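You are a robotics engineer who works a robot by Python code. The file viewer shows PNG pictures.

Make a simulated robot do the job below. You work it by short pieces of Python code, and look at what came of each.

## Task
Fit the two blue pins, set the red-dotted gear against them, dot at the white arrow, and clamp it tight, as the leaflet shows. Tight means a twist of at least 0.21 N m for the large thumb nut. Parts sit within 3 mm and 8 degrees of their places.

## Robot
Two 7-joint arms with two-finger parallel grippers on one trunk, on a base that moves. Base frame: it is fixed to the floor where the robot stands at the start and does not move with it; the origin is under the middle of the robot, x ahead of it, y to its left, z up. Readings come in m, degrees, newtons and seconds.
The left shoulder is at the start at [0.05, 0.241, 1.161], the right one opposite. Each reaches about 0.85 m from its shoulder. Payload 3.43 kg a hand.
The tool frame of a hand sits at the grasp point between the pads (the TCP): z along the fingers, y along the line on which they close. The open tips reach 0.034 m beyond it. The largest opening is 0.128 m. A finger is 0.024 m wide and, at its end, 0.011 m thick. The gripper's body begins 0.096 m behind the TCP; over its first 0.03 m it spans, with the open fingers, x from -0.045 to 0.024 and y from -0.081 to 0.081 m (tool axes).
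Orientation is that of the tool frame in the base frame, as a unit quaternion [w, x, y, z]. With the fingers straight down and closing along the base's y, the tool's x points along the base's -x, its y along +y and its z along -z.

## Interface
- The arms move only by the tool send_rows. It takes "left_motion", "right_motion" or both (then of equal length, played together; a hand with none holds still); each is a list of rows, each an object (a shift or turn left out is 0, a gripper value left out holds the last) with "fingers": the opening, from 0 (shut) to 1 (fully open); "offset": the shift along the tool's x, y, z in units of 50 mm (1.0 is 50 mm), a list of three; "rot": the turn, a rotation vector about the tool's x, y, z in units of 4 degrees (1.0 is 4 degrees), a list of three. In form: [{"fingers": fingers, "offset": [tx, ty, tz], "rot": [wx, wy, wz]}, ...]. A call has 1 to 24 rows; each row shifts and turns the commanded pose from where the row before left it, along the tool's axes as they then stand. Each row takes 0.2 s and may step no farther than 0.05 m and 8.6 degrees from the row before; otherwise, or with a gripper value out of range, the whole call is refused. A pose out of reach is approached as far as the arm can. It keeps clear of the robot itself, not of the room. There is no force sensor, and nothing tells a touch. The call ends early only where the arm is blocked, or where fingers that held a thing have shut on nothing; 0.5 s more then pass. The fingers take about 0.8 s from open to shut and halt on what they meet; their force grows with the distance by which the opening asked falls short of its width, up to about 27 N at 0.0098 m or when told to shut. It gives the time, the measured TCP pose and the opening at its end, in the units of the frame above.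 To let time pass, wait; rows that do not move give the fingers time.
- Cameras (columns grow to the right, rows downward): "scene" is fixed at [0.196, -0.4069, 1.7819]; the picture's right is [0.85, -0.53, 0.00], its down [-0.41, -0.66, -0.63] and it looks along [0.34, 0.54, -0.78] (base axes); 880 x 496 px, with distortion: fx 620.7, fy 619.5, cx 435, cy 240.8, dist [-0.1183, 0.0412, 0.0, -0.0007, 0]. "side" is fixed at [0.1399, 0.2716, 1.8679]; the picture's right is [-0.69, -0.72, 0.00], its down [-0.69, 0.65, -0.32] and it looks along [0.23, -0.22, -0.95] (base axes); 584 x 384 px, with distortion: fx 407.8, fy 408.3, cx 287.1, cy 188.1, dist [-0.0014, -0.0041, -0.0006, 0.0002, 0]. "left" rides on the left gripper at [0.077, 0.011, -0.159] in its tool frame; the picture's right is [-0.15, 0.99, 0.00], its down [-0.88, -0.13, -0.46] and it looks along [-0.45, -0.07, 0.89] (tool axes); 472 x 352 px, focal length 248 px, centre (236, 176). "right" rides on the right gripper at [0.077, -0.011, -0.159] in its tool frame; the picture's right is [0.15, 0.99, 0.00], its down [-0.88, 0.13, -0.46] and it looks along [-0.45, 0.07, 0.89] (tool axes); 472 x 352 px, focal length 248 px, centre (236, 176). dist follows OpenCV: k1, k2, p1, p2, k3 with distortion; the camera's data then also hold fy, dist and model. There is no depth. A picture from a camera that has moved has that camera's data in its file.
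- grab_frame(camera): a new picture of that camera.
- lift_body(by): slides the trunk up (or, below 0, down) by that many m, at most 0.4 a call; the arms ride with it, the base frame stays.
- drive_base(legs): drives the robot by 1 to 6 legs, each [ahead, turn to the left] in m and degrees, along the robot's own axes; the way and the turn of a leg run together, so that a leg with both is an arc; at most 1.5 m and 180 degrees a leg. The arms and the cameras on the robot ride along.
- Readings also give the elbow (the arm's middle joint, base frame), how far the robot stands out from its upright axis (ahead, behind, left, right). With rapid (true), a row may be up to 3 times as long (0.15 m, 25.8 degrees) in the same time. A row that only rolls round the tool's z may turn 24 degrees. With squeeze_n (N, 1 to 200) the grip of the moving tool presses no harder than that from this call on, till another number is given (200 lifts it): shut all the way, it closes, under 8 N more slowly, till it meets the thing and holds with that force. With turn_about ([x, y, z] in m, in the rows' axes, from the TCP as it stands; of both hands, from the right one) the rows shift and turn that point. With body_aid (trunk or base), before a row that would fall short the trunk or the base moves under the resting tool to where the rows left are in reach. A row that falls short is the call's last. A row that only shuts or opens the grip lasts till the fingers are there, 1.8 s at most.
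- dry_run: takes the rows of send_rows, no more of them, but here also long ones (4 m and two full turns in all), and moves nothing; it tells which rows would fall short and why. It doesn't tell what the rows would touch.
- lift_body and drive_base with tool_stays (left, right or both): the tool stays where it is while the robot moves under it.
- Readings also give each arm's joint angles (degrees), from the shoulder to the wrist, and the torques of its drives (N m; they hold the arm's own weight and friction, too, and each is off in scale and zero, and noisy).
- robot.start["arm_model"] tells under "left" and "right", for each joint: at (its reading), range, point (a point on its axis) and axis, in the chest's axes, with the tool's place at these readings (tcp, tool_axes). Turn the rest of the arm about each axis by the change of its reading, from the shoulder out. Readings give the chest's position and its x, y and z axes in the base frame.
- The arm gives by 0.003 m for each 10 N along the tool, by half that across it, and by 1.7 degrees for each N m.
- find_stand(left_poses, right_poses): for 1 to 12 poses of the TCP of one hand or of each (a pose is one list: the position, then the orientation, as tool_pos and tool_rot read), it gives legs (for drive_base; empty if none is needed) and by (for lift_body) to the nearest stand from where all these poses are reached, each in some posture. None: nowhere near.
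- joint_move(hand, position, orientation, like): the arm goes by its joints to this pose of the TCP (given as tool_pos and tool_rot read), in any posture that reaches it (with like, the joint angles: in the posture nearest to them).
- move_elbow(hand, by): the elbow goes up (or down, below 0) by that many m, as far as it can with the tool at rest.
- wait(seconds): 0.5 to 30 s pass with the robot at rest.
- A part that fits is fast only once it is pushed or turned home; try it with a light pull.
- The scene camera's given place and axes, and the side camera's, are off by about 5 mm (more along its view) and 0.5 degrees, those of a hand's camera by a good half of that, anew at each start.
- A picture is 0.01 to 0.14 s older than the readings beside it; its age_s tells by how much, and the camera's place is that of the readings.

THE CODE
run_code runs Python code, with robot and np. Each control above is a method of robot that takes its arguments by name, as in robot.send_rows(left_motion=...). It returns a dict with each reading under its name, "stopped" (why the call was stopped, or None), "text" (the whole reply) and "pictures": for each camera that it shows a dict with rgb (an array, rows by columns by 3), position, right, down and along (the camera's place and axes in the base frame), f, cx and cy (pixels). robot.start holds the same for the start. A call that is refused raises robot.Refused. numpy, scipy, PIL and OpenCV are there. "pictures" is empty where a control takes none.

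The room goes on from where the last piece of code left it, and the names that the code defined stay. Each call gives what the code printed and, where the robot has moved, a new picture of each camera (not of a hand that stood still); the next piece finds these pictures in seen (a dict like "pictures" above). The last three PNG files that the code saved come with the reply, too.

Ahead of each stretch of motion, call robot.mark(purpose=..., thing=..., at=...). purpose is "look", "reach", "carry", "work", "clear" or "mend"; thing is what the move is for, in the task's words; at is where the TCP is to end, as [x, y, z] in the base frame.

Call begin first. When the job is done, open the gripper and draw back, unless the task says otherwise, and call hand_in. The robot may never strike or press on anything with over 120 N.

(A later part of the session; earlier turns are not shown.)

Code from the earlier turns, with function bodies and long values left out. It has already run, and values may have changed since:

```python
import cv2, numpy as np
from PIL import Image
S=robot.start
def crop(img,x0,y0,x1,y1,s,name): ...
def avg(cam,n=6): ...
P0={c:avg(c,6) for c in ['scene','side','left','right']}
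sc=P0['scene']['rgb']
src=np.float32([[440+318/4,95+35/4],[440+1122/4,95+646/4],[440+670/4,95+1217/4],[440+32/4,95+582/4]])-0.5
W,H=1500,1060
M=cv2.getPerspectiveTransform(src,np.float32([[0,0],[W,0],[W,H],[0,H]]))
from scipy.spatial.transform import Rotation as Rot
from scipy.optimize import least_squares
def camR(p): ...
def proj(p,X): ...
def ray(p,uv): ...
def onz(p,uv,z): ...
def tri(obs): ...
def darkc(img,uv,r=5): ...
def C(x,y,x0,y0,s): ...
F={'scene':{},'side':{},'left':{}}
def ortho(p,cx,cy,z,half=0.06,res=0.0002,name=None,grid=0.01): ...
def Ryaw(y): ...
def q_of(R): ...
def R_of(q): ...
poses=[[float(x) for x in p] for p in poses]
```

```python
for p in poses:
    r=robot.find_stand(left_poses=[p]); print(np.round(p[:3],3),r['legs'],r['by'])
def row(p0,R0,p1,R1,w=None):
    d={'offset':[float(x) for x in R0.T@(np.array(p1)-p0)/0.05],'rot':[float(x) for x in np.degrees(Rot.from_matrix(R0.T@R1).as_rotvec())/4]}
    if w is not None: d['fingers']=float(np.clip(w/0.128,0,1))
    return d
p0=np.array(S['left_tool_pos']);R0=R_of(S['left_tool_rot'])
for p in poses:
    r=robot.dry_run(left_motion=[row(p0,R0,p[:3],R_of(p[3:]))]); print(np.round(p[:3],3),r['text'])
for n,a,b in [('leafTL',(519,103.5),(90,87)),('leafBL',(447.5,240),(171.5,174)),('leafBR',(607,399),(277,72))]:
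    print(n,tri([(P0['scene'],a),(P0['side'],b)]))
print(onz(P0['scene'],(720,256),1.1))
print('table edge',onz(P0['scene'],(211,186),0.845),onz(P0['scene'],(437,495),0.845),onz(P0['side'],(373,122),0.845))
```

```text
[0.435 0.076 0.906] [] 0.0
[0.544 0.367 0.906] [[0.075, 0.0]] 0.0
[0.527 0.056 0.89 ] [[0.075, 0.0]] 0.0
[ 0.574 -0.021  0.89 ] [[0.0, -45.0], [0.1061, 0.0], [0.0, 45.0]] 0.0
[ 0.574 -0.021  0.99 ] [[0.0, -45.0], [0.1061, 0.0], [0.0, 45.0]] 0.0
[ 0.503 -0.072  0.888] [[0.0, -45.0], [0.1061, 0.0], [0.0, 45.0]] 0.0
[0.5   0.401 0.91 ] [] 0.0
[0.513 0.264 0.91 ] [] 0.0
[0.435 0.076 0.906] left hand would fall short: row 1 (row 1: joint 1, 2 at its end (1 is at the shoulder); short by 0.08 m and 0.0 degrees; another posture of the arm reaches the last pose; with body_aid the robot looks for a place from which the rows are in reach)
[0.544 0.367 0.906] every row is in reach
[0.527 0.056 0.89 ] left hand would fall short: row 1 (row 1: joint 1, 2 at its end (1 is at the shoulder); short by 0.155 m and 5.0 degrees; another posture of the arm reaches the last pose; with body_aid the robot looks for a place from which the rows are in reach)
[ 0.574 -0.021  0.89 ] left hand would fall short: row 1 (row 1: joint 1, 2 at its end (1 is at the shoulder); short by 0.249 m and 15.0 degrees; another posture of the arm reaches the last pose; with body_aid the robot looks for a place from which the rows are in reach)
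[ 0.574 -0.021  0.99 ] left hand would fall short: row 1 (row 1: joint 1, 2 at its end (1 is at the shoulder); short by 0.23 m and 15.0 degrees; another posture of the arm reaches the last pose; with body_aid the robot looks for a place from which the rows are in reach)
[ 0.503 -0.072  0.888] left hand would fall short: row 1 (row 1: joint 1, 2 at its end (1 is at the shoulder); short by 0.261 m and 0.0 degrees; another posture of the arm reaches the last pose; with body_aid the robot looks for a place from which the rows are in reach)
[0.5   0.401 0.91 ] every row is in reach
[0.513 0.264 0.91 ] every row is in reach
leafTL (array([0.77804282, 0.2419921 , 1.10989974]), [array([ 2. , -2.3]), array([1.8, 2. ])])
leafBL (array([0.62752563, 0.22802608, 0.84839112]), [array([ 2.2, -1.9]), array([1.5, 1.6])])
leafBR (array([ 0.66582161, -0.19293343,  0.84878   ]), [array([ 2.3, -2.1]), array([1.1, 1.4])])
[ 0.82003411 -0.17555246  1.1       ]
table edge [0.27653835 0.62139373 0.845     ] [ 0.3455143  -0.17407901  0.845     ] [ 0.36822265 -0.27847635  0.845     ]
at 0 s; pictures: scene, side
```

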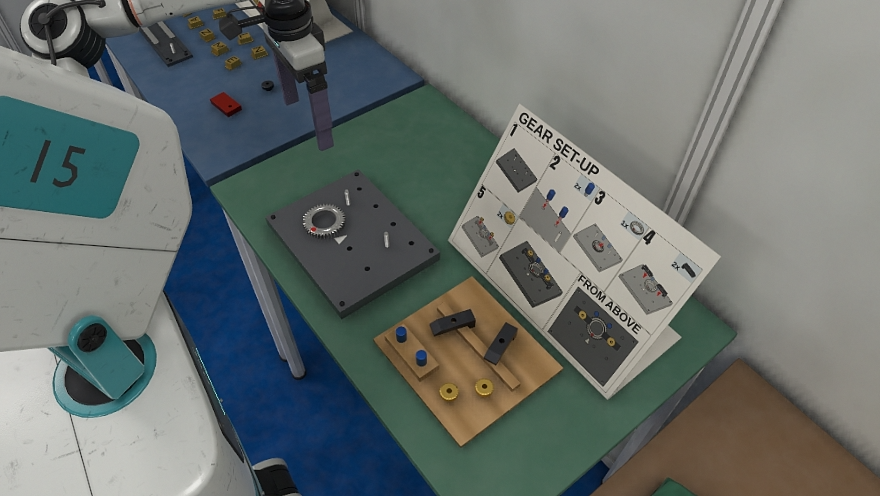

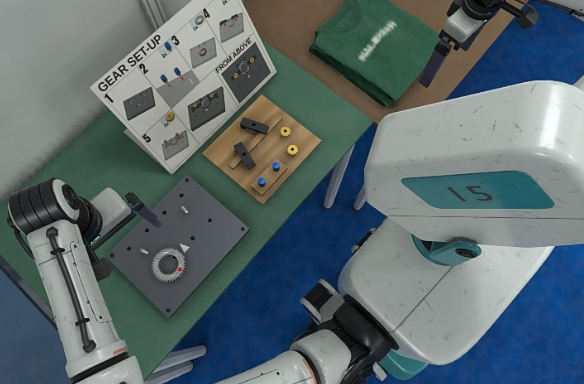

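```python
AM=S['arm_model']['left']
LO,HI=np.array(AM['range']).T
def fk(q,chest=np.array([0,0,1.1612]),pts=False):
    R=np.eye(3);t=np.zeros(3);PP=[];AX=[]
    for i in range(7):
        a=np.array(AM['axis'][i]);a=a/np.linalg.norm(a);p=np.array(AM['point'][i])
        PP.append(R@p+t+chest);AX.append(R@a)
        Ri=Rot.from_rotvec(a*np.radians(q[i]-AM['at'][i])).as_matrix()
        t=R@(p-Ri@p)+t;R=R@Ri
    P=R@np.array(AM['tcp'])+t+chest; RR=R@np.array(AM['tool_axes']).T
    return (P,RR,np.array(PP),np.array(AX)) if pts else (P,RR)
def ik(P,R,q0,ez=None):
    def f(q):
        p,r,PP,_=fk(q,pts=True)
        e=[*(p-P)*1000,*np.degrees(Rot.from_matrix(r.T@R).as_rotvec())*5]
        if ez is not None: e.append((PP[3][2]-ez)*100)
        return np.r_[e,(q-q0)*0.002]
    s=least_squares(f,np.clip(q0,LO+.1,HI-.1),bounds=(LO,HI))
    return s.x,np.linalg.norm(s.fun[:6])
q_now=np.array(AM['at'])
for ez in [1.0,1.05,1.1,1.15,1.2,1.25]:
    print('elbow z',ez)
    for p in [[0.4354,0.0763,1.0]+q_of(Ryaw(0))]+poses:
        q,e=ik(np.array(p[:3]),R_of(p[3:]),np.array([90,30,-90,80,90,-90,0.]),ez)
        print('  ',np.round(p[:3],3),np.round(q),round(e,2),np.round(fk(q,pts=True)[2][3],3))
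```

```text
elbow z 1.0
   [0.435 0.076 1.   ] [  78.   21.  -62.   99.   82. -115.   74.] 1.44 [0.342 0.334 1.11 ]
   [0.435 0.076 0.906] [  60.   19.  -57.  101.   64. -115.   68.] 0.3 [0.315 0.325 1.023]
   [0.544 0.367 0.906] [  55.   36.  -27.   74.   48. -115.   13.] 0.35 [0.27  0.414 1.027]
   [0.527 0.056 0.89 ] [  59.    3.  -44.   73.   43. -115.   31.] 0.16 [0.323 0.245 1.012]
   [ 0.574 -0.021  0.89 ] [  64.  -23.  -15.   41.    4. -107.   58.] 1.2 [0.313 0.115 1.055]
   [ 0.574 -0.021  0.99 ] [  77.  -20.  -23.   40.   20. -115.   63.] 1.66 [0.335 0.128 1.114]
   [ 0.503 -0.072  0.888] [  55.  -23.  -30.   58.   14. -115.   42.] 0.23 [0.291 0.111 1.015]
   [0.5   0.401 0.91 ] [  49.   46.  -26.   85.   57. -115.  110.] 0.38 [0.229 0.458 1.029]
   [0.513 0.264 0.91 ] [  56.   35.  -40.   89.   59. -115.  -50.] 0.37 [0.276 0.407 1.028]
elbow z 1.05
   [0.435 0.076 1.   ] [  78.   21.  -62.   99.   82. -115.   74.] 0.8 [0.342 0.334 1.111]
   [0.435 0.076 0.906] [  66.   22.  -64.  101.   70. -109.   71.] 0.0 [0.323 0.339 1.05 ]
   [0.544 0.367 0.906] [  59.   41.  -38.   74.   58. -110.   17.] 0.0 [0.266 0.435 1.05 ]
   [0.527 0.056 0.89 ] [  67.   10.  -59.   73.   59. -107.   38.] 0.0 [0.338 0.277 1.05 ]
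   [ 0.574 -0.021  0.89 ] [  65.  -23.  -15.   40.    4. -107.   58.] 0.16 [0.314 0.115 1.057]
   [ 0.574 -0.021  0.99 ] [  77.  -20.  -22.   39.   19. -115.   63.] 0.95 [0.335 0.127 1.115]
   [ 0.503 -0.072  0.888] [  66.  -12.  -56.   58.   48. -107.   56.] 0.0 [0.329 0.161 1.05 ]
   [0.5   0.401 0.91 ] [  53.   50.  -35.   85.   64. -110.  113.] 0.0 [0.224 0.473 1.05 ]
   [0.513 0.264 0.91 ] [  61.   39.  -48.   89.   66. -110.  -48.] 0.0 [0.276 0.423 1.05 ]
elbow z 1.1
   [0.435 0.076 1.   ] [  78.   21.  -62.   99.   82. -115.   74.] 0.15 [0.342 0.334 1.111]
   [0.435 0.076 0.906] [ 77.  25. -78. 101.  80. -99.  74.] 0.0 [0.332 0.356 1.1  ]
   [0.544 0.367 0.906] [ 71.  48. -63.  74.  74. -99.  22.] 0.0 [0.261 0.46  1.1  ]
   [0.527 0.056 0.89 ] [ 78.  14. -77.  73.  76. -96.  42.] 0.0 [0.349 0.297 1.1  ]
   [ 0.574 -0.021  0.89 ] [ 77.  -9. -64.  40.  60. -97.  74.] 0.0 [0.347 0.175 1.1  ]
   [ 0.574 -0.021  0.99 ] [  77.  -21.  -22.   39.   19. -115.   63.] 0.24 [0.335 0.125 1.116]
   [ 0.503 -0.072  0.888] [ 78.  -7. -77.  58.  72. -96.  63.] 0.0 [0.349 0.185 1.1  ]
   [0.5   0.401 0.91 ] [  67.   58.  -59.   85.   77. -100.  117.] 0.0 [0.218 0.495 1.1  ]
   [0.513 0.264 0.91 ] [  73.   44.  -68.   89.   78. -100.  -44.] 0.0 [0.277 0.444 1.1  ]
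elbow z 1.15
   [0.435 0.076 1.   ] [  87.   24.  -72.   99.   89. -107.   75.] 0.0 [0.341 0.349 1.15 ]
   [0.435 0.076 0.906] [ 88.  26. -91. 101.  88. -89.  75.] 0.0 [0.337 0.36  1.15 ]
   [0.544 0.367 0.906] [ 87.  51. -88.  74.  88. -89.  24.] 0.0 [0.261 0.469 1.15 ]
   [0.527 0.056 0.89 ] [ 88.  15. -94.  73.  89. -85.  44.] 0.0 [0.355 0.301 1.15 ]
   [ 0.574 -0.021  0.89 ] [ 88.  -7. -96.  40.  93. -85.  77.] 0.0 [0.355 0.184 1.15 ]
   [ 0.574 -0.021  0.99 ] [  86.  -11.  -58.   39.   60. -107.   74.] 0.0 [0.351 0.167 1.15 ]
   [ 0.503 -0.072  0.888] [ 88.  -6. -95.  58.  91. -85.  64.] 0.0 [0.356 0.189 1.15 ]
   [0.5   0.401 0.91 ] [ 86.  61. -87.  85.  88. -89. 119.] 0.0 [0.217 0.503 1.15 ]
   [0.513 0.264 0.91 ] [ 87.  46. -88.  89.  88. -89. -43.] 0.0 [0.278 0.452 1.15 ]
elbow z 1.2
   [0.435 0.076 1.   ] [ 97.  26. -86.  99.  98. -96.  74.] 0.0 [0.335 0.357 1.2  ]
   [0.435 0.076 0.906] [  99.   25. -104.  101.   96.  -78.   74.] 0.0 [0.337 0.354 1.2  ]
   [0.544 0.367 0.906] [ 102.   49. -114.   74.  102.  -78.   23.] 0.0 [0.265 0.462 1.2  ]
   [0.527 0.056 0.89 ] [  99.   13. -111.   73.  104.  -75.   43.] 0.0 [0.354 0.29  1.2  ]
   [ 0.574 -0.021  0.89 ] [ 100.  -11. -128.   40.  128.  -73.   73.] 0.0 [0.348 0.164 1.2  ]
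   [ 0.574 -0.021  0.99 ] [ 97.  -7. -91.  39.  96. -95.  76.] 0.0 [0.352 0.181 1.2  ]
   [ 0.503 -0.072  0.888] [  99.   -9. -114.   58.  111.  -74.   62.] 0.0 [0.351 0.176 1.2  ]
   [0.5   0.401 0.91 ] [ 106.   59. -115.   85.   99.  -79.  118.] 0.0 [0.221 0.498 1.2  ]
   [0.513 0.264 0.91 ] [ 101.   45. -109.   89.   98.  -79.  -43.] 0.0 [0.28  0.446 1.2  ]
elbow z 1.25
   [0.435 0.076 1.   ] [109.  25. -99.  99. 106. -86.  72.] 0.0 [0.325 0.355 1.25 ]
   [0.435 0.076 0.906] [ 109.   21. -117.  101.  105.  -68.   72.] 0.0 [0.332 0.337 1.25 ]
   [0.544 0.367 0.906] [ 115.   42. -139.   74.  118.  -67.   18.] 0.0 [0.273 0.439 1.25 ]
   [0.527 0.056 0.89 ] [ 109.    7. -129.   73.  122.  -64.   38.] 0.0 [0.347 0.262 1.25 ]
   [ 0.574 -0.021  0.89 ] [ 105.  -17. -147.   41.  150.  -68.   67.] 0.61 [0.338 0.142 1.221]
   [ 0.574 -0.021  0.99 ] [ 109.  -11. -126.   39.  133.  -83.   71.] 0.0 [0.337 0.164 1.25 ]
   [ 0.503 -0.072  0.888] [ 110.  -17. -137.   58.  140.  -62.   53.] 0.0 [0.329 0.138 1.25 ]
   [0.5   0.401 0.91 ] [ 121.   52. -140.   85.  112.  -68.  115.] 0.0 [0.229 0.479 1.25 ]
   [0.513 0.264 0.91 ] [ 114.   40. -129.   89.  110.  -68.  -46.] 0.0 [0.283 0.427 1.25 ]
at 0 s; pictures: none, as the robot has not moved
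```

```python
for tgt,ez in [([0.4354,0.0763,1.0],1.18),([0.4354,0.0763,1.04],1.2),([0.44,0.15,1.06],1.2),([0.44,0.15,1.06],1.25)]:
    qt,e=ik(np.array(tgt),Ryaw(0),np.array([90,30,-90,80,90,-90,0.]),ez)
    print(tgt,np.round(qt,1))
    for s in np.linspace(0,1,9):
        P,R,PP,_=fk(q_now+(qt-q_now)*s,pts=True)
        print('   ',np.round(P,3),np.round(R[:,2],2),np.round(PP[3],3))
# finger tips in the left camera against the nominal model
p=P0['left']; 
for sy in (-1,1):
    for sx in (1,-1):
        print(sy,sx,proj(p,p0+R0@np.array([sx*0.012,sy*0.064,0.034])))
print(p['position'],p['right'],S['pictures']['left']['position'])
```

```text
[0.4354, 0.0763, 1.0] [  93.    25.2  -80.2   99.2   94.6 -100.4   74.7]
    [0.447 0.389 1.145] [ 0. -0. -1.] [0.158 0.466 1.346]
    [0.404 0.473 1.126] [ 0.05 -0.09 -0.99] [0.098 0.511 1.307]
    [0.374 0.504 1.072] [ 0.07 -0.23 -0.97] [0.064 0.54  1.244]
    [0.373 0.48  1.01 ] [ 0.05 -0.39 -0.92] [0.067 0.551 1.173]
    [0.396 0.411 0.965] [-0.01 -0.5  -0.87] [0.104 0.543 1.113]
    [0.424 0.317 0.95 ] [-0.1  -0.52 -0.85] [0.167 0.517 1.079]
    [0.441 0.218 0.96 ] [-0.17 -0.44 -0.88] [0.238 0.475 1.081]
    [0.442 0.133 0.98 ] [-0.15 -0.26 -0.95] [0.3   0.42  1.117]
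    [0.435 0.076 1.   ] [-0. -0. -1.] [0.338 0.355 1.18 ]
[0.4354, 0.0763, 1.04] [  96.8   24.2  -77.7   96.9   98.2 -104.1   74.4]
    [0.447 0.389 1.145] [ 0. -0. -1.] [0.158 0.466 1.346]
    [0.403 0.472 1.13 ] [ 0.05 -0.1  -0.99] [0.096 0.511 1.307]
    [0.374 0.502 1.081] [ 0.08 -0.25 -0.96] [0.063 0.541 1.243]
    [0.375 0.477 1.024] [ 0.07 -0.41 -0.91] [0.067 0.551 1.172]
    [0.4   0.409 0.984] [ 0.   -0.53 -0.85] [0.107 0.543 1.113]
    [0.429 0.316 0.976] [-0.1  -0.56 -0.83] [0.172 0.516 1.083]
    [0.445 0.217 0.991] [-0.17 -0.47 -0.87] [0.244 0.473 1.089]
    [0.444 0.134 1.016] [-0.16 -0.27 -0.95] [0.305 0.416 1.132]
    [0.435 0.076 1.04 ] [-0. -0. -1.] [0.338 0.35  1.2  ]
[0.44, 0.15, 1.06] [  97.3   35.2  -74.7  100.1   99.7 -108.    67.2]
    [0.447 0.389 1.145] [ 0. -0. -1.] [0.158 0.466 1.346]
    [0.402 0.468 1.137] [ 0.05 -0.08 -1.  ] [0.097 0.508 1.314]
    [0.37  0.5   1.097] [ 0.07 -0.21 -0.97] [0.062 0.536 1.258]
    [0.365 0.486 1.047] [ 0.06 -0.35 -0.93] [0.059 0.55  1.193]
    [0.383 0.434 1.009] [ 0.01 -0.46 -0.89] [0.09  0.548 1.137]
    [0.41  0.358 0.997] [-0.07 -0.49 -0.87] [0.146 0.531 1.105]
    [0.431 0.276 1.007] [-0.13 -0.42 -0.9 ] [0.212 0.5   1.105]
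    [0.44  0.203 1.032] [-0.12 -0.25 -0.96] [0.272 0.457 1.139]
    [0.44 0.15 1.06] [-0. -0. -1.] [0.312 0.404 1.2  ]
[0.44, 0.15, 1.06] [110.   36.5 -91.2 100.1 107.8 -97.6  64.6]
    [0.447 0.389 1.145] [ 0. -0. -1.] [0.158 0.466 1.346]
    [0.403 0.469 1.138] [ 0.06 -0.09 -0.99] [0.093 0.508 1.315]
    [0.374 0.499 1.096] [ 0.1  -0.24 -0.96] [0.056 0.536 1.258]
    [0.373 0.479 1.046] [ 0.11 -0.4  -0.91] [0.056 0.55  1.194]
    [0.396 0.417 1.012] [ 0.06 -0.52 -0.85] [0.091 0.548 1.142]
    [0.423 0.334 1.005] [-0.03 -0.56 -0.83] [0.15  0.532 1.118]
    [0.439 0.249 1.018] [-0.11 -0.48 -0.87] [0.216 0.502 1.13 ]
    [0.441 0.184 1.039] [-0.11 -0.28 -0.95] [0.27  0.46  1.178]
    [0.44 0.15 1.06] [-0. -0. -1.] [0.296 0.41  1.25 ]
-1 1 [[157.80496133 150.99662956]]
-1 -1 [[165.67418753 176.41304203]]
1 1 [[313.35208582 129.19332996]]
1 -1 [[313.45443403 156.73948668]]
[0.3689 0.3997 1.3039] [1.444e-01 9.896e-01 1.000e-04] [0.3689 0.3997 1.3039]
at 0 s; pictures: none, as the robot has not moved
```

```python
tgt=np.array([0.436,0.11,1.08])
qt,e=ik(tgt,Ryaw(0),np.array([90,30,-90,80,90,-90,0.]),1.23)
print(np.round(qt,1),[np.round(fk(q_now+(qt-q_now)*s)[0][2],3) for s in np.linspace(0,1,9)])
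robot.mark(purpose='reach',thing='first blue pin',at=[0.4354,0.0763,0.906])
try:
    r=robot.joint_move(hand='left',position=[float(x) for x in tgt],orientation=[float(x) for x in q_of(Ryaw(0))],like=[float(x) for x in qt])
    print(r['text'])
except robot.Refused as ex: print('refused',ex)
```

```text
[ 103.4   29.1  -79.    96.5  104.1 -105.7   70.5] [np.float64(1.145), np.float64(1.137), np.float64(1.096), np.float64(1.045), np.float64(1.012), np.float64(1.008), np.float64(1.026), np.float64(1.053), np.float64(1.08)]
time: 4.8
left_tool_pos: [0.4359, 0.1099, 1.0794]
left_tool_rot: [-0.001, 0.002, 1.0, 0.0]
left_gripper_width: 0.128
left_joint angles: [105.6, 29.4, -82.0, 96.3, 105.9, -103.7, 69.7]
left_joint torques: [8.4, -0.44, 7.92, -1.63, -0.07, -0.02, -0.05]
left_elbow: [0.3207, 0.3769, 1.2397]
right_tool_pos: [0.2971, -0.3722, 1.1137]
right_tool_rot: [0.0, 0.0, 1.0, 0.001]
right_gripper_width: 0.1282
right_joint angles: [11.6, 113.7, 14.3, 120.5, -56.0, 99.1, -146.1]
right_joint torques: [5.51, 11.74, 5.06, -3.93, 0.03, 0.02, 0.08]
right_elbow: [0.041, -0.5215, 1.2938]
trunk travel left (down, up): [-0.333, 0.069]
robot x, y, heading: [-0.0018, -0.0037, -0.0]
stands out: [0.482, 0.28, 0.439, 0.596]
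chest position: [-0.0002, 0.0007, 1.1618]
chest axes: [[1.0, 0.0, 0.0], [0.0, 1.0, -0.0001], [0.0, 0.0001, 1.0]]
at 5 s; pictures: scene, left, side
```

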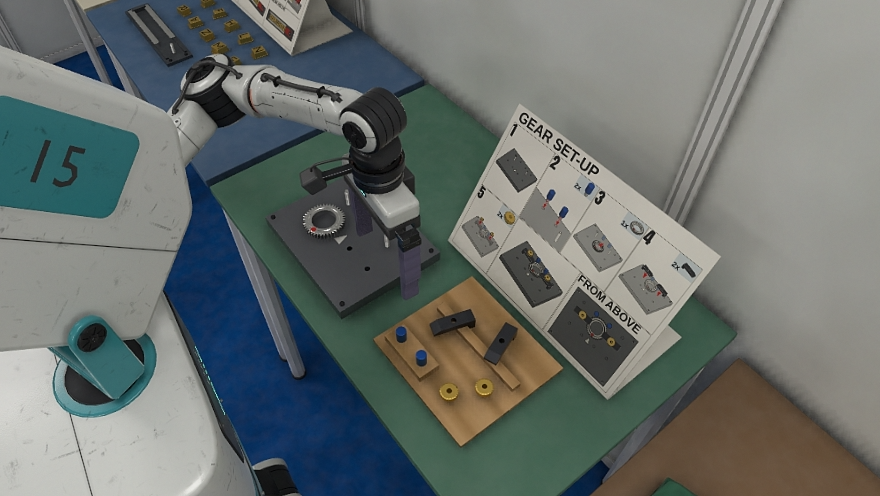

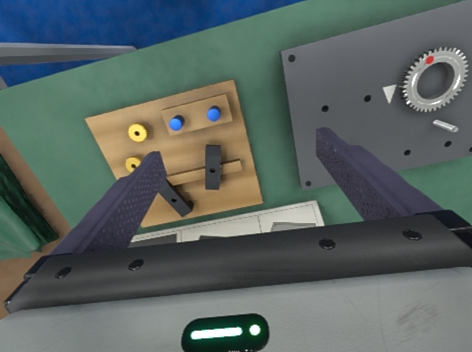

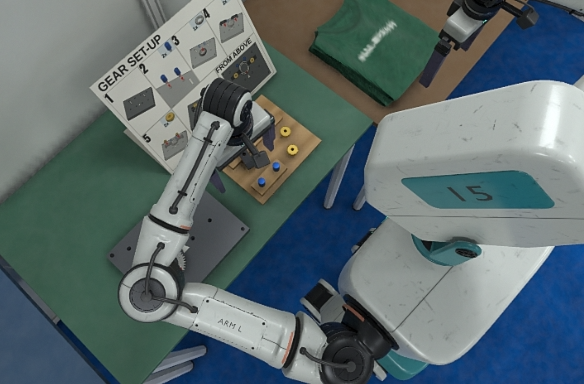

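```python
last=r
V=[dict(p=P0['left'],tcp=np.array(S['left_tool_pos']),q=S['left_tool_rot'],j=S['left_joint angles'],obs=dict(F['left']))]
def snap(n=8):
    p=avg('left',n); v=dict(p=p,tcp=np.array(last['left_tool_pos']),q=last['left_tool_rot'],j=last['left_joint angles'],w=last['left_gripper_width'],obs={}); V.append(v); return v
v=snap()
for vv in V:
    R=R_of(vv['q']); print(np.round(R.T@(vv['p']['position']-vv['tcp']),4)); print(np.round(R.T@camR(vv['p']),4).T)
    P_,R_=fk(vv['j']); print('fk',np.round(P_-vv['tcp'],4),np.round(np.degrees(Rot.from_matrix(R_@R.T).as_rotvec()),2))
PTS={n:tri([(P0[c],F[c][n]) for c in F if n in F[c]])[0] for n in F['scene']}
def show(p,box,s,name,pts=None,obs=None):
    x0,y0,x1,y1=box
    im=np.array(Image.fromarray(p['rgb'][y0:y1,x0:x1]).resize((int((x1-x0)*s),int((y1-y0)*s)),Image.BICUBIC))
    T=lambda uv:(int(round((uv[0]-x0+.5)*s-.5)),int(round((uv[1]-y0+.5)*s-.5)))
    if pts is not None:
        for X in (pts.values() if isinstance(pts,dict) else pts): cv2.circle(im,T(proj(p,X)[0]),1,(0,255,0),-1)
    if obs:
        for n,uv in obs.items(): cv2.drawMarker(im,T(uv),(255,0,255),cv2.MARKER_CROSS,7,1)
    if name: Image.fromarray(im).save(name)
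    return im
show(v['p'],(70,60,290,240),6,'a.png',PTS); show(v['p'],(270,20,472,200),6,'b.png',PTS)
```

```text
[ 0.0774  0.0108 -0.159 ]
[[-0.1444  0.9895 -0.0021]
 [-0.8805 -0.1294 -0.4561]
 [-0.4516 -0.064   0.8899]]
fk [-0.0001  0.0004 -0.0003] [0.06 0.1  0.06]
[ 0.0768  0.0114 -0.1588]
[[-0.1455  0.9894  0.0018]
 [-0.8815 -0.1288 -0.4542]
 [-0.4492 -0.0677  0.8909]]
fk [0.0004 0.0002 0.0003] [-0.12  0.11  0.12]
at 5 s; pictures: a.png, b.png
```

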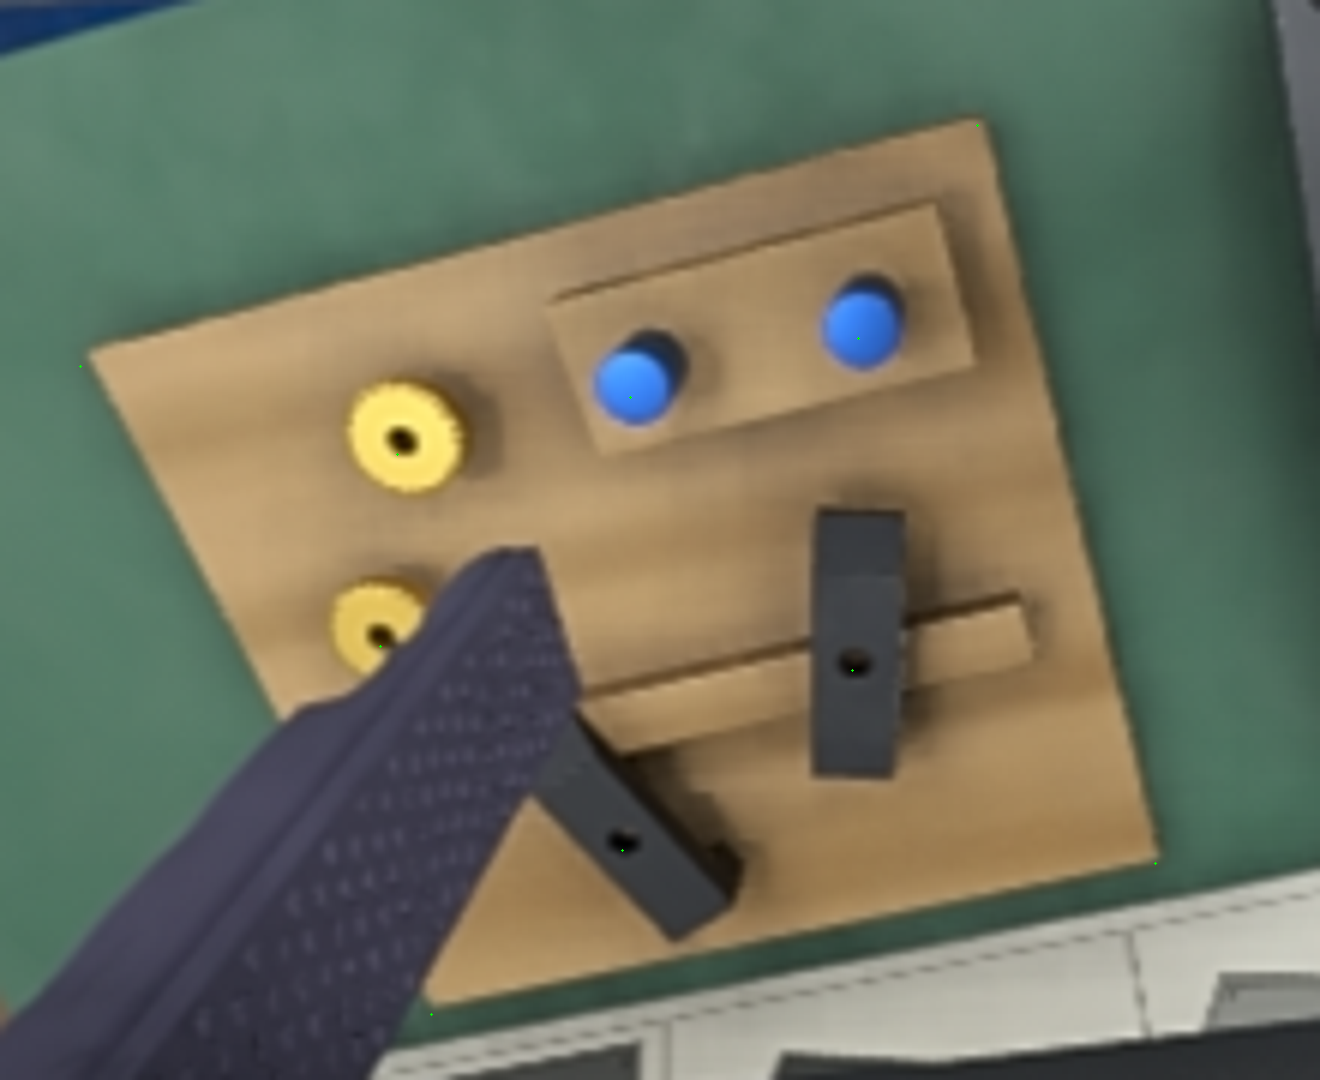

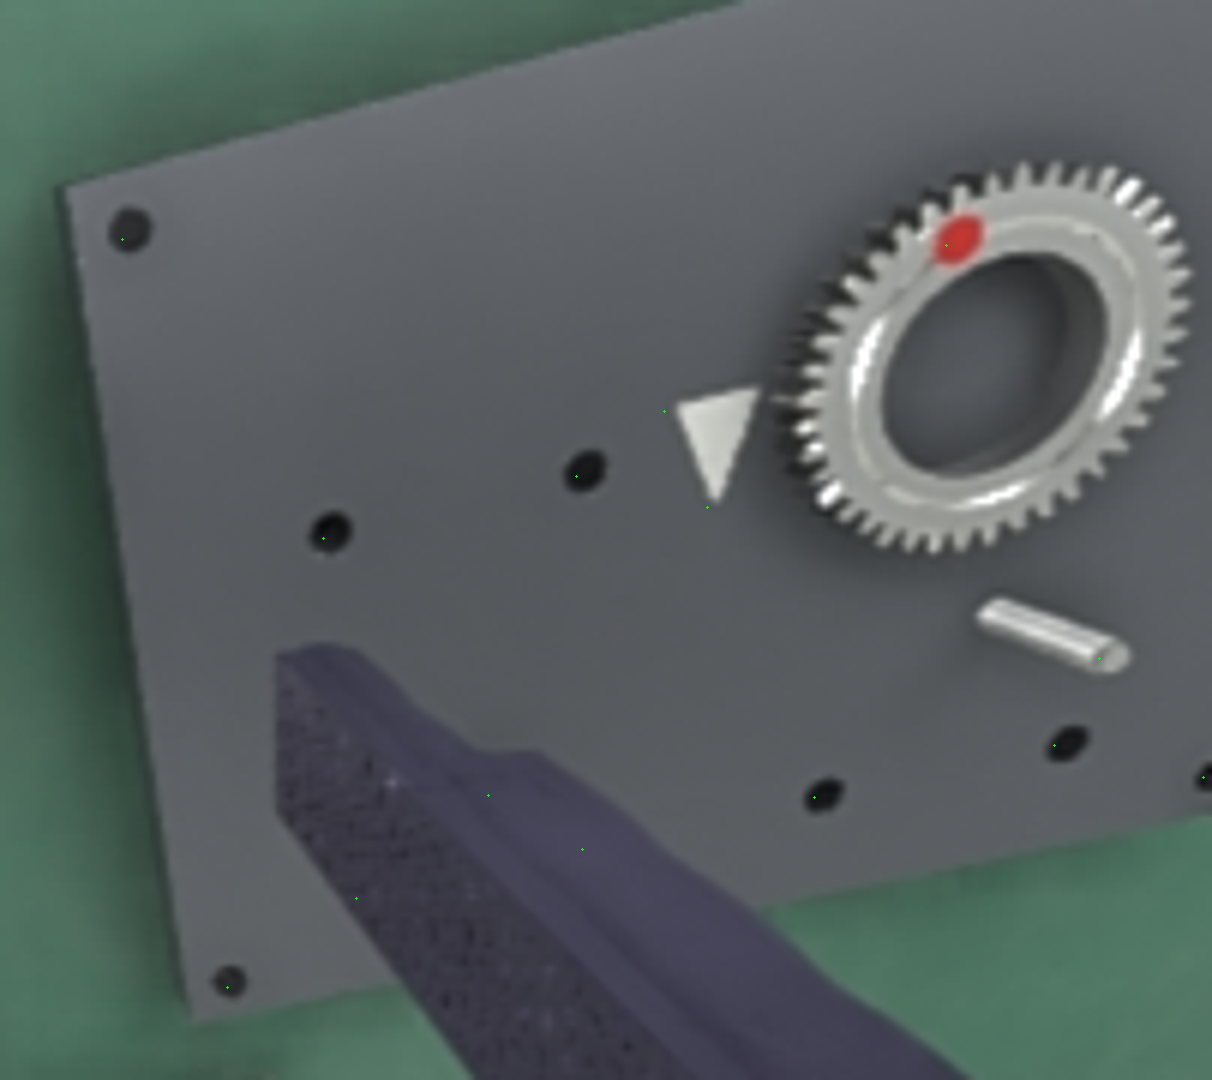

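```python
v=V[1]; im=v['p']['rgb']
for n,xy in dict(cFR=(130,229),cBR=(230,981),f4=(330,531),f3=(585,470),b2=(824,795),b1=(1067,743)).items(): v['obs'][n]=darkc(im,C(*xy,270,20,6),5)
for n,xy in dict(dot=(958,239),atip=(716,507),aR=(674,404),sLt=(1114,657)).items(): v['obs'][n]=C(*xy,270,20,6)
for n,xy in dict(pin1=(862,329),pin2=(633,387),nut1=(402,440),nut2=(380,636),cl1=(855,663),cl2=(623,842),tFL=(983,117),tBL=(1161,856),tFR=(86,354)).items(): v['obs'][n]=C(*xy,70,60,6)
FING=[(np.array([0.012,-0.064,0.034]),C(539,547,70,60,6)),(np.array([-0.012,-0.064,0.034]),C(584,697,70,60,6)),(np.array([0.012,0.064,0.034]),C(276,653,270,20,6)),(np.array([-0.012,0.064,0.034]),C(277,813,270,20,6))]
def rv(d): return Rot.from_rotvec(np.radians(d)).as_matrix()
def nominal():
    t=np.mean([R_of(v['q']).T@(v['p']['position']-v['tcp']) for v in V],0)
    R=Rot.from_matrix([R_of(v['q']).T@camR(v['p']) for v in V]).mean().as_matrix()
    return t,R
def toolpose(v,t0,Rn):
    Pj,Rj=fk(v['j'])
    R=Rot.from_matrix([R_of(v['q']),camR(v['p'])@Rn.T,Rj]).mean([1,1,0.5]).as_matrix()
    P=(v['tcp']+0.6*(v['p']['position']-R@t0))/1.6
    return P,R
def mkcam(p,pos,R,hand=False):
    d=dict(p); d.update(position=pos,right=R[:,0],down=R[:,1],along=R[:,2])
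    if hand: d.update(cx=235.5,cy=175.5)
    return d
PLATE=['b1','b2','b3','b4','f1','f2','f3','f4']
def platepts(a):
    x,y,z,th,sp,dd=a; u=np.array([np.cos(np.radians(th)),np.sin(np.radians(th)),0]); w=np.array([-u[1],u[0],0]); o=np.array([x,y,z])
    d={}
    for i in range(4):
        d['b%d'%(i+1)]=o+w*sp*(1.5-i); d['f%d'%(i+1)]=o+w*sp*(1.5-i)-u*dd
    return d
PL=np.array([0.547,0.3365,0.8675,5.5,0.06,0.1])
GOOD=set(PLATE+['cBL','cBR','cFL','cFR'])
def BA(verbose=True,fsig=0.7):
    global PL,HE,CAM,PTS,COV
    t0,Rn=nominal()
    use=[v for v in V if v['obs']]
    TP=[toolpose(v,t0,Rn) for v in use]
    cnt={}
    for o in [F['scene'],F['side']]+[v['obs'] for v in use]:
        for n in o: cnt[n]=cnt.get(n,0)+1
    names=[n for n in cnt if n not in PLATE and cnt[n]>1]
    def unpack(x):
        he=(t0+x[0:3]*1e-3,rv(x[3:6])@Rn)
        cams={c:mkcam(P0[c],P0[c]['position']+x[6+6*k:9+6*k]*1e-3,rv(x[9+6*k:12+6*k])@camR(P0[c])) for k,c in enumerate(['scene','side'])}
        pl=x[18:24]*np.array([1e-3,1e-3,1e-3,1,1e-3,1e-3]); pts=platepts(pl)
        k=24
        for n in names: pts[n]=x[k:k+3]*1e-3; k+=3
        tp=[]
        for (P,R) in TP: tp.append((P+x[k:k+3]*1e-3,rv(x[k+3:k+6])@R)); k+=6
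        return he,cams,pl,pts,tp
    def res(x,det=False):
        he,cams,pl,pts,tp=unpack(x); e=[];D={}
        def add(tag,cam,obs):
            ns=[n for n in obs if n in pts]
            if not ns: return
            d=proj(cam,np.array([pts[n] for n in ns]))-np.array([obs[n] for n in ns])
            e.append((d/np.array([0.12 if n in GOOD else 0.35 for n in ns])[:,None]).ravel())
            if det: D[tag]=dict(zip(ns,d))
        for c in cams: add(c,cams[c],F[c])
        for i,(v,(P,R)) in enumerate(zip(use,tp)): add(i,mkcam(v['p'],P+R@he[0],R@he[1],True),v['obs'])
        hc=mkcam(V[0]['p'],he[0],he[1],True)
        d=proj(hc,np.array([f[0] for f in FING]))-np.array([f[1] for f in FING]); e.append(d.ravel()/fsig); D['fing']=dict(enumerate(d))
        e.append(x[0:6]/[3,3,3,.3,.3,.3]); e.append(x[6:18]/([6,6,6,.5,.5,.5]*2))
        e.append(x[24+3*len(names):]/([.25,.25,.25,.07,.07,.07]*len(use)))
        return D if det else np.concatenate(e)
    x0=np.r_[np.zeros(18),PL*[1e3,1e3,1e3,1,1e3,1e3],np.concatenate([PTS[n]*1e3 for n in names]),np.zeros(6*len(use))]
    s=least_squares(res,x0,loss='soft_l1',f_scale=2,max_nfev=25,x_scale='jac')
    HE,CAM,PL,pts,tp=unpack(s.x); PTS.update(pts)
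    for v,(P,R) in zip(use,tp): v['P'],v['R']=P,R; v['cam']=mkcam(v['p'],P+R@HE[0],R@HE[1],True)
    COV=np.linalg.inv(s.jac.T@s.jac); sd=np.sqrt(np.diag(COV))
    if verbose:
        print('he',np.round(s.x[:6],2),'+-',np.round(sd[:6],2)); print('fixed',np.round(s.x[6:18],2)); print('plate',np.round(PL,4),np.round(sd[18:24],2))
        for k,n in enumerate(names): print(n,np.round(pts[n],4),np.round(sd[24+3*k:27+3*k],2),end='; ')
        print()
        for t,d in res(s.x,True).items(): print(t,'rms',round(float(np.sqrt(np.mean(np.array(list(d.values()))**2))),2),{n:np.round(e,1).tolist() for n,e in d.items() if np.abs(e).max()>0.5})
        print('last poses',np.round(s.x[-12:],2))
BA()
```

```text
he [-0.12 -0.92  0.43  0.19 -0.04  0.14] +- [0.67 0.44 0.87 0.08 0.16 0.11]
fixed [ 1.3   1.48 -3.89  0.19 -0.15 -0.15  0.61 -3.66 -5.89  0.22  0.22 -0.38]
plate [0.5456 0.3343 0.8713 5.3427 0.0599 0.0999] [0.95 0.49 1.17 0.11 0.12 0.23]
cBL [0.5519 0.4632 0.8728] [1.1  0.63 1.33]; cBR [0.5755 0.2087 0.8725] [0.98 0.53 1.32]; cFR [0.3807 0.1906 0.8726] [0.75 0.46 1.21]; cFL [0.357  0.4451 0.873 ] [0.89 0.58 1.33]; dot [0.4086 0.3644 0.8834] [0.88 0.64 1.41]; atip [0.4615 0.3266 0.8715] [0.95 0.63 1.47]; aR [0.4369 0.3146 0.8708] [0.89 0.6  1.44]; sLt [0.4991 0.3982 0.909 ] [0.96 0.69 1.37]; sRt [0.5117 0.2627 0.9088] [0.94 0.61 1.44]; pin1 [0.4339 0.0763 0.895 ] [0.8  0.6  1.38]; pin2 [0.4391 0.0208 0.8953] [0.82 0.68 1.39]; nut1 [ 0.4491 -0.0477  0.8721] [0.93 0.81 1.54]; nut2 [ 0.5007 -0.0713  0.8725] [0.98 0.86 1.47]; cl1 [0.5245 0.0555 0.8793] [0.95 0.68 1.44]; cl2 [ 0.5704 -0.0208  0.8792] [1.05 0.82 1.47]; tFL [0.3968 0.1097 0.8532] [0.83 0.6  1.47]; tBL [0.6143 0.1303 0.854 ] [1.35 0.81 1.94]; tBR [ 0.6364 -0.1086  0.8549] [1.25 1.04 1.66]; tFR [ 0.4186 -0.129   0.8549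] [0.97 0.95 1.51]; 
scene rms 0.13 {'atip': [0.7, -0.2]}
side rms 0.13 {}
0 rms 0.1 {}
1 rms 0.12 {}
fing rms 0.37 {3: [-0.2, 0.8]}
last poses [-0.01  0.05 -0.01  0.02 -0.01 -0.04  0.   -0.04  0.02 -0.03  0.01  0.04]
at 5 s; pictures: none, as the robot has not moved
```

```python
for a,b in [((122,398),(935,205)),((330,648),(553,305)),((443,570),(603,456))]:
    print('block',tri([(CAM['scene'],C(*a,365,270,6)),(V[1]['cam'],C(*b,70,60,6))]))
CMD=dict(P=tgt.copy(),R=Ryaw(0),w=0.128)
def bez(ctrl,t):
    c=[np.array(x,float) for x in ctrl]
    while len(c)>1: c=[a+(b-a)*t for a,b in zip(c[:-1],c[1:])]
    return c[0]
def plan(ctrl,R1=None,w=None,n=None,rspan=(0,1),wspan=(0,0.7),vmax=0.04,start=None):
    st=start or CMD
    ctrl=[st['P']]+list(ctrl); R0_=st['R']; R1=R0_ if R1 is None else R1
    ts=np.linspace(0,1,300); pp=np.array([bez(ctrl,t) for t in ts]); L=np.r_[0,np.cumsum(np.linalg.norm(np.diff(pp,axis=0),axis=1))]
    dv=Rot.from_matrix(R0_.T@R1).as_rotvec()
    N=n or 2
    while True:
        t=np.arange(N+1)/N; s=0.15*t+0.85*(3*t**2-2*t**3)
        P=np.array([[np.interp(x*L[-1],L,pp[:,k]) for k in range(3)] for x in s])
        a=np.clip((s-rspan[0])/(rspan[1]-rspan[0]),0,1)
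        if np.linalg.norm(np.diff(P,axis=0),axis=1).max()<=vmax and np.diff(a).max()*np.degrees(np.linalg.norm(dv))<=8.4: break
        N+=1
    b=np.clip((s-wspan[0])/(wspan[1]-wspan[0]),0,1)
    return [dict(P=P[i],R=R0_@Rot.from_rotvec(dv*a[i]).as_matrix(),w=(st['w'] if w is None else st['w']+(w-st['w'])*b[i])) for i in range(1,N+1)]
def torows(seq):
    rows=[];c=CMD
    for s in seq:
        rows.append(row(c['P'],c['R'],s['P'],s['R'],s['w'] if s['w']!=c['w'] else None)); c=s
    return rows
def yawof(R): return np.degrees(np.arctan2(-R[1,0],-R[0,0]))
LOG=[]
def status(r):
    R=R_of(r['left_tool_rot'])
    print('t',r['time'],'stopped',r['stopped'],'pos',r['left_tool_pos'],'err mm',np.round((np.array(r['left_tool_pos'])-CMD['P'])*1e3,1),'rot err',np.round(np.degrees(Rot.from_matrix(R@CMD['R'].T).as_rotvec()),2),'yaw',round(yawof(R),1),'w',r['left_gripper_width'])
    print('   j',r['left_joint angles'],'tau',r['left_joint torques'],'chest',r['chest position'])
def run(seq,**kw):
    global last
    r=robot.send_rows(left_motion=torows(seq),**kw); last=r; CMD.update({k:(v.copy() if hasattr(v,'copy') else v) for k,v in seq[-1].items()})
    LOG.append(({k:v for k,v in r.items() if k!='pictures'},dict(CMD))); status(r)
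    if r['stopped']: print(r['text'])
    return r
def dry(seq): 
    t=robot.dry_run(left_motion=torows(seq))['text']; print(len(seq),'rows:',t); return t.startswith('every row')
g=np.array([0.4339,0.0763,0.910])
seq=plan([g+[0,0,0.10],g],w=0.036)
if dry(seq):
    robot.mark(purpose='reach',thing='first blue pin',at=g.tolist()); run(seq)
    v=snap(); t0,Rn=nominal()
def setcam(v):
    t0,Rn=nominal(); v['P'],v['R']=toolpose(v,t0,Rn); v['cam']=mkcam(v['p'],v['P']+v['R']@HE[0],v['R']@HE[1],True); return v['cam']
show(setcam(v),(0,0,472,260),3,'a.png',PTS); show(v['cam'],(180,110,300,200),10,'b.png',PTS)
```

```text
block (array([0.41335185, 0.09574409, 0.86787953]), [array([-0.1,  0. ]), array([0. , 0.1])])
block (array([ 0.422681  , -0.00163215,  0.86711242]), [array([-0.,  0.]), array([0., 0.])])
block (array([0.46088429, 0.00104168, 0.86955842]), [array([ 0.2, -0.2]), array([-0. , -0.3])])
7 rows: every row is in reach
t 6.5 stopped None pos [0.4331, 0.0756, 0.9106] err mm [-0.8 -0.7  0.6] rot err [ 0.   -0.11  0.  ] yaw -0.0 w 0.0357
   j [90.1, 26.3, -92.7, 101.5, 89.5, -87.4, 75.2] tau [8.3, -0.43, 8.39, -0.56, -0.12, 0.08, -0.02] chest [-0.0001, 0.0006, 1.162]
at 6 s; pictures: scene, left, side, a.png, b.png
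```

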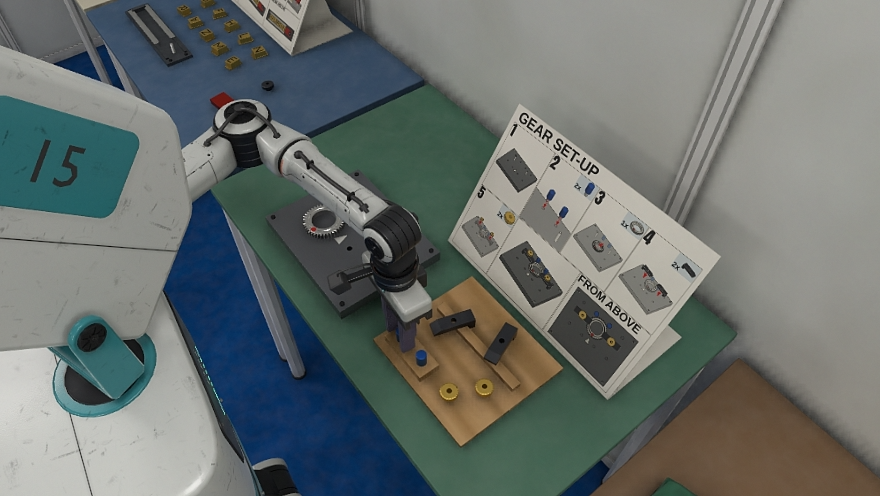

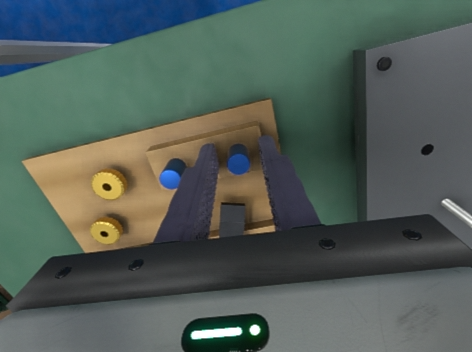

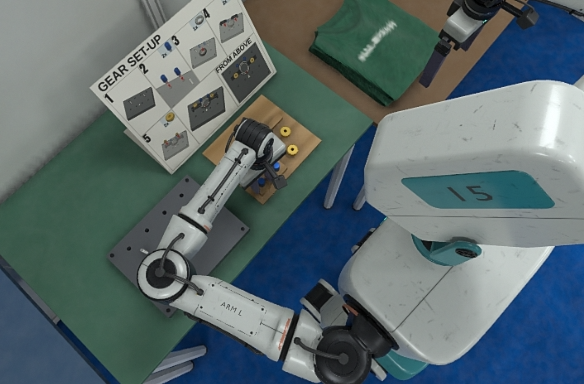

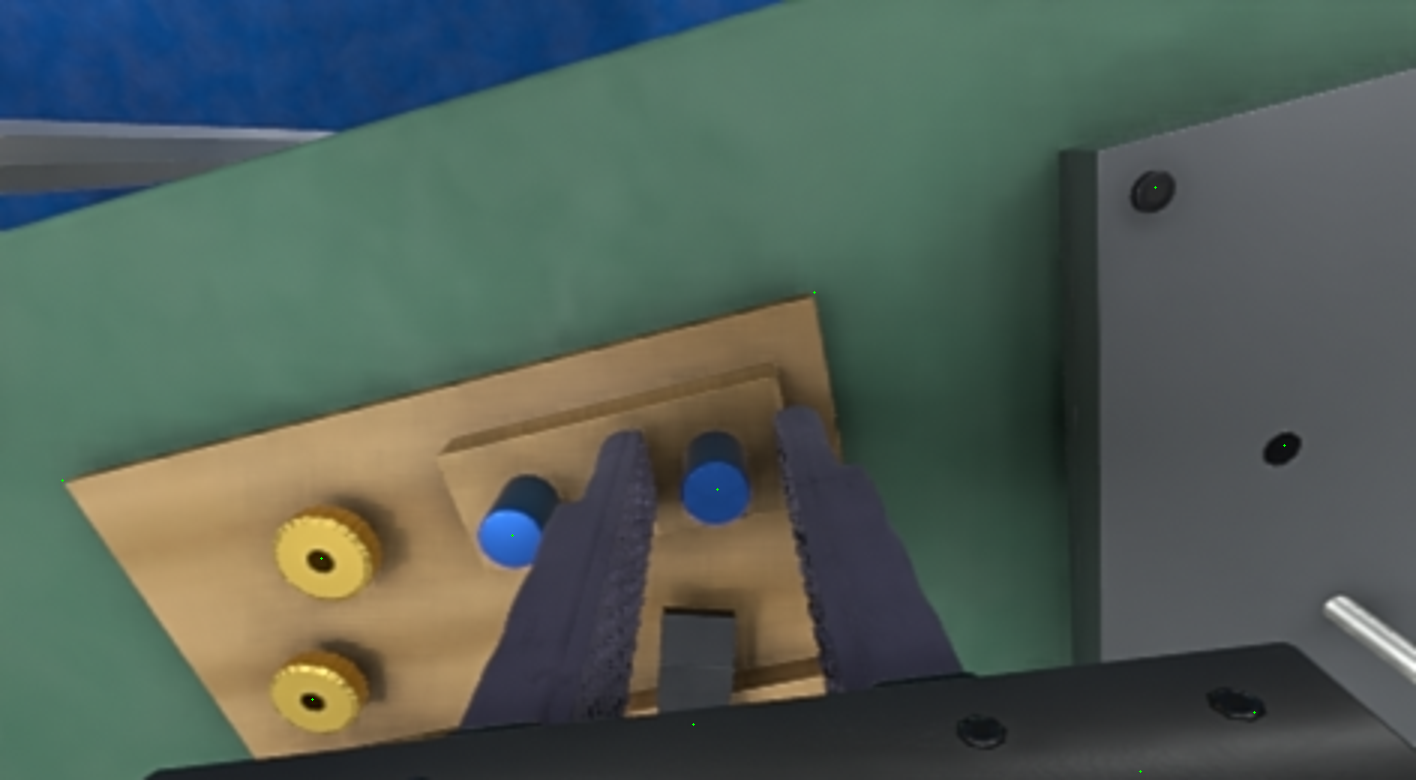

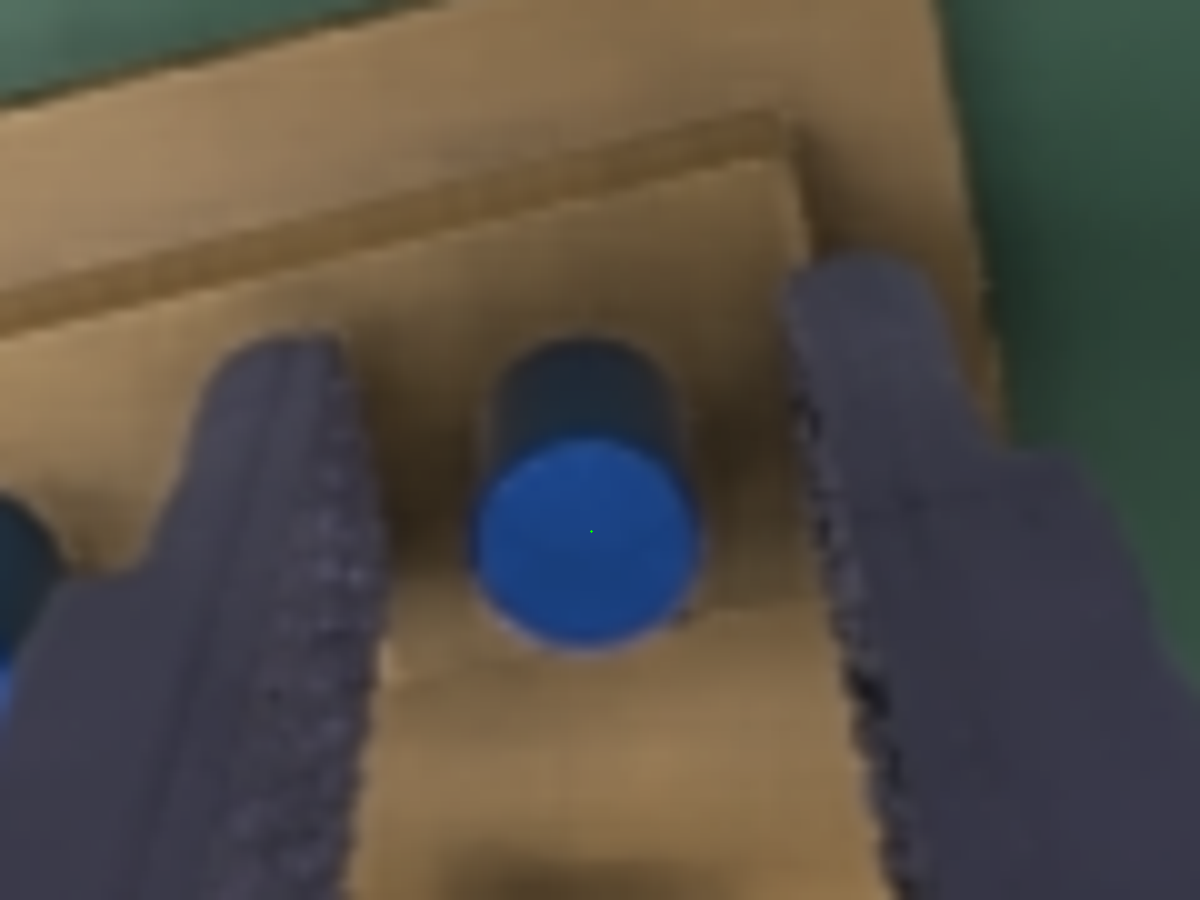

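```python
from scipy.ndimage import map_coordinates, gaussian_filter1d
def circfit(cam,X0,r0,chan=lambda im:im.mean(2),sign=-1,span=0.0025,angs=None,it=3,ret=False):
    """circle in the plane z=X0[2]; sign -1: brighter inside"""
    g=chan(cam['rgb'].astype(float)); c=np.array(X0[:2],float); z=X0[2]; r=r0
    A=np.radians(np.arange(0,360,6) if angs is None else np.array(angs))
    for k in range(it):
        rr=np.linspace(max(r-span,1e-4),r+span,61); E=[]
        for a in A:
            d=np.array([np.cos(a),np.sin(a)]); uv=proj(cam,np.c_[c+rr[:,None]*d,np.full(61,z)])
            pr=map_coordinates(g,[uv[:,1],uv[:,0]],order=1,mode='nearest'); gr=sign*gaussian_filter1d(pr,3,order=1,mode='nearest')
            w=np.clip(gr-0.5*gr.max(),0,None)
            if w.sum()>0: E.append(c+d*(w*rr).sum()/w.sum())
        E=np.array(E)
        s=least_squares(lambda x:np.linalg.norm(E*1e3-x[:2],axis=1)-x[2],np.r_[c,r]*1e3,loss='soft_l1',f_scale=0.1); c=s.x[:2]*1e-3;r=s.x[2]*1e-3
    X=np.r_[c,z]
    if ret: return X,r,E
    return X,r,float(np.median(np.abs(s.fun)))
blue=lambda im:im[...,2]
v=V[2]; cam=v['cam']
for vv in V[1:]:
  for n in ['pin1','pin2']:
    X,r_,e=circfit(vv['cam'],PTS[n],0.0095,blue); vv['obs'][n]=proj(vv['cam'],X)[0]; print(n,np.round(X,4),round(r_,4),e)
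for n,r0 in [('nut1',.004),('nut2',.004),('f4',.0045),('cFR',.005)]:
    X,r_,e=circfit(cam,PTS[n],r0,sign=1); v['obs'][n]=proj(cam,X)[0]; print(n,np.round(X,4),round(r_,4),e)
v['obs']['tFR']=C(65,484,0,0,3); v['obs']['tFL']=C(814,297,0,0,3)
FING+= [(np.array([0.012,-0.0179,0.034]),C(340,331,180,110,10)),(np.array([0.012,0.0179,0.034]),C(781,270,180,110,10))]
BA()
print('pin in tool',v['R'].T@(PTS['pin1']-v['P']))
```

```text
pin1 [0.4334 0.0761 0.895 ] 0.0081 0.24819509237760773
pin2 [0.4385 0.0208 0.8953] 0.008 0.25948813996904674
pin1 [0.4356 0.0756 0.895 ] 0.009 0.2711746248488458
pin2 [0.44   0.0199 0.8953] 0.0085 0.2902398068766381
nut1 [ 0.4503 -0.0483  0.8721] 0.004 0.056443664603643695
nut2 [ 0.502  -0.0717  0.8725] 0.0038 0.05982544848296345
f4 [0.4556 0.2349 0.8713] 0.0049 0.056442107741758285
cFR [0.3816 0.19   0.8726] 0.005 0.16327468460520844
he [ 0.55 -0.88  1.27  0.27 -0.25  0.11] +- [0.53 0.38 0.84 0.07 0.12 0.1 ]
fixed [ 0.51  1.73 -3.32  0.12 -0.26 -0.12 -0.63 -3.6  -6.37  0.18  0.11 -0.34]
plate [0.5465 0.334  0.8711 5.399  0.0599 0.1   ] [0.71 0.41 0.94 0.11 0.08 0.17]
cBL [0.5527 0.463  0.8725] [0.92 0.52 1.13]; cBR [0.5765 0.2084 0.8725] [0.7  0.46 1.1 ]; cFR [0.3815 0.1901 0.8722] [0.51 0.35 0.96]; cFL [0.3577 0.4447 0.8723] [0.77 0.47 1.14]; dot [0.4093 0.3641 0.8828] [0.73 0.57 1.25]; atip [0.4623 0.3263 0.8711] [0.78 0.56 1.31]; aR [0.4377 0.3142 0.8704] [0.72 0.54 1.27]; sLt [0.4998 0.398  0.9086] [0.82 0.63 1.21]; sRt [0.5125 0.2624 0.9087] [0.76 0.55 1.29]; pin1 [0.4349 0.0758 0.8952] [0.56 0.39 1.13]; pin2 [0.4398 0.0202 0.8953] [0.57 0.46 1.12]; nut1 [ 0.4501 -0.0482  0.8721] [0.62 0.57 1.15]; nut2 [ 0.5018 -0.0717  0.8727] [0.67 0.62 1.12]; cl1 [0.5255 0.055  0.8794] [0.68 0.54 1.22]; cl2 [ 0.5714 -0.0213  0.8796] [0.75 0.64 1.23]; tFL [0.3977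 0.1094 0.8531] [0.54 0.4  1.22]; tBL [0.6154 0.13   0.8542] [1.12 0.75 1.78]; tBR [ 0.6375 -0.1091  0.8555] [0.93 0.84 1.36]; tFR [ 0.4198 -0.1296  0.8544] [0.64 0.67 1.13]; 
scene rms 0.13 {'atip': [0.7, -0.2]}
side rms 0.13 {}
0 rms 0.11 {}
1 rms 0.16 {'pin1': [0.1, 0.5]}
2 rms 0.12 {}
fing rms 0.33 {3: [-0.3, 0.9]}
last poses [ 0.18 -0.14  0.09 -0.03 -0.03  0.05 -0.16  0.11 -0.05 -0.01  0.01 -0.02]
pin in tool [-0.00193412 -0.00010036  0.01568043]
at 6 s; pictures: none, as the robot has not moved
```

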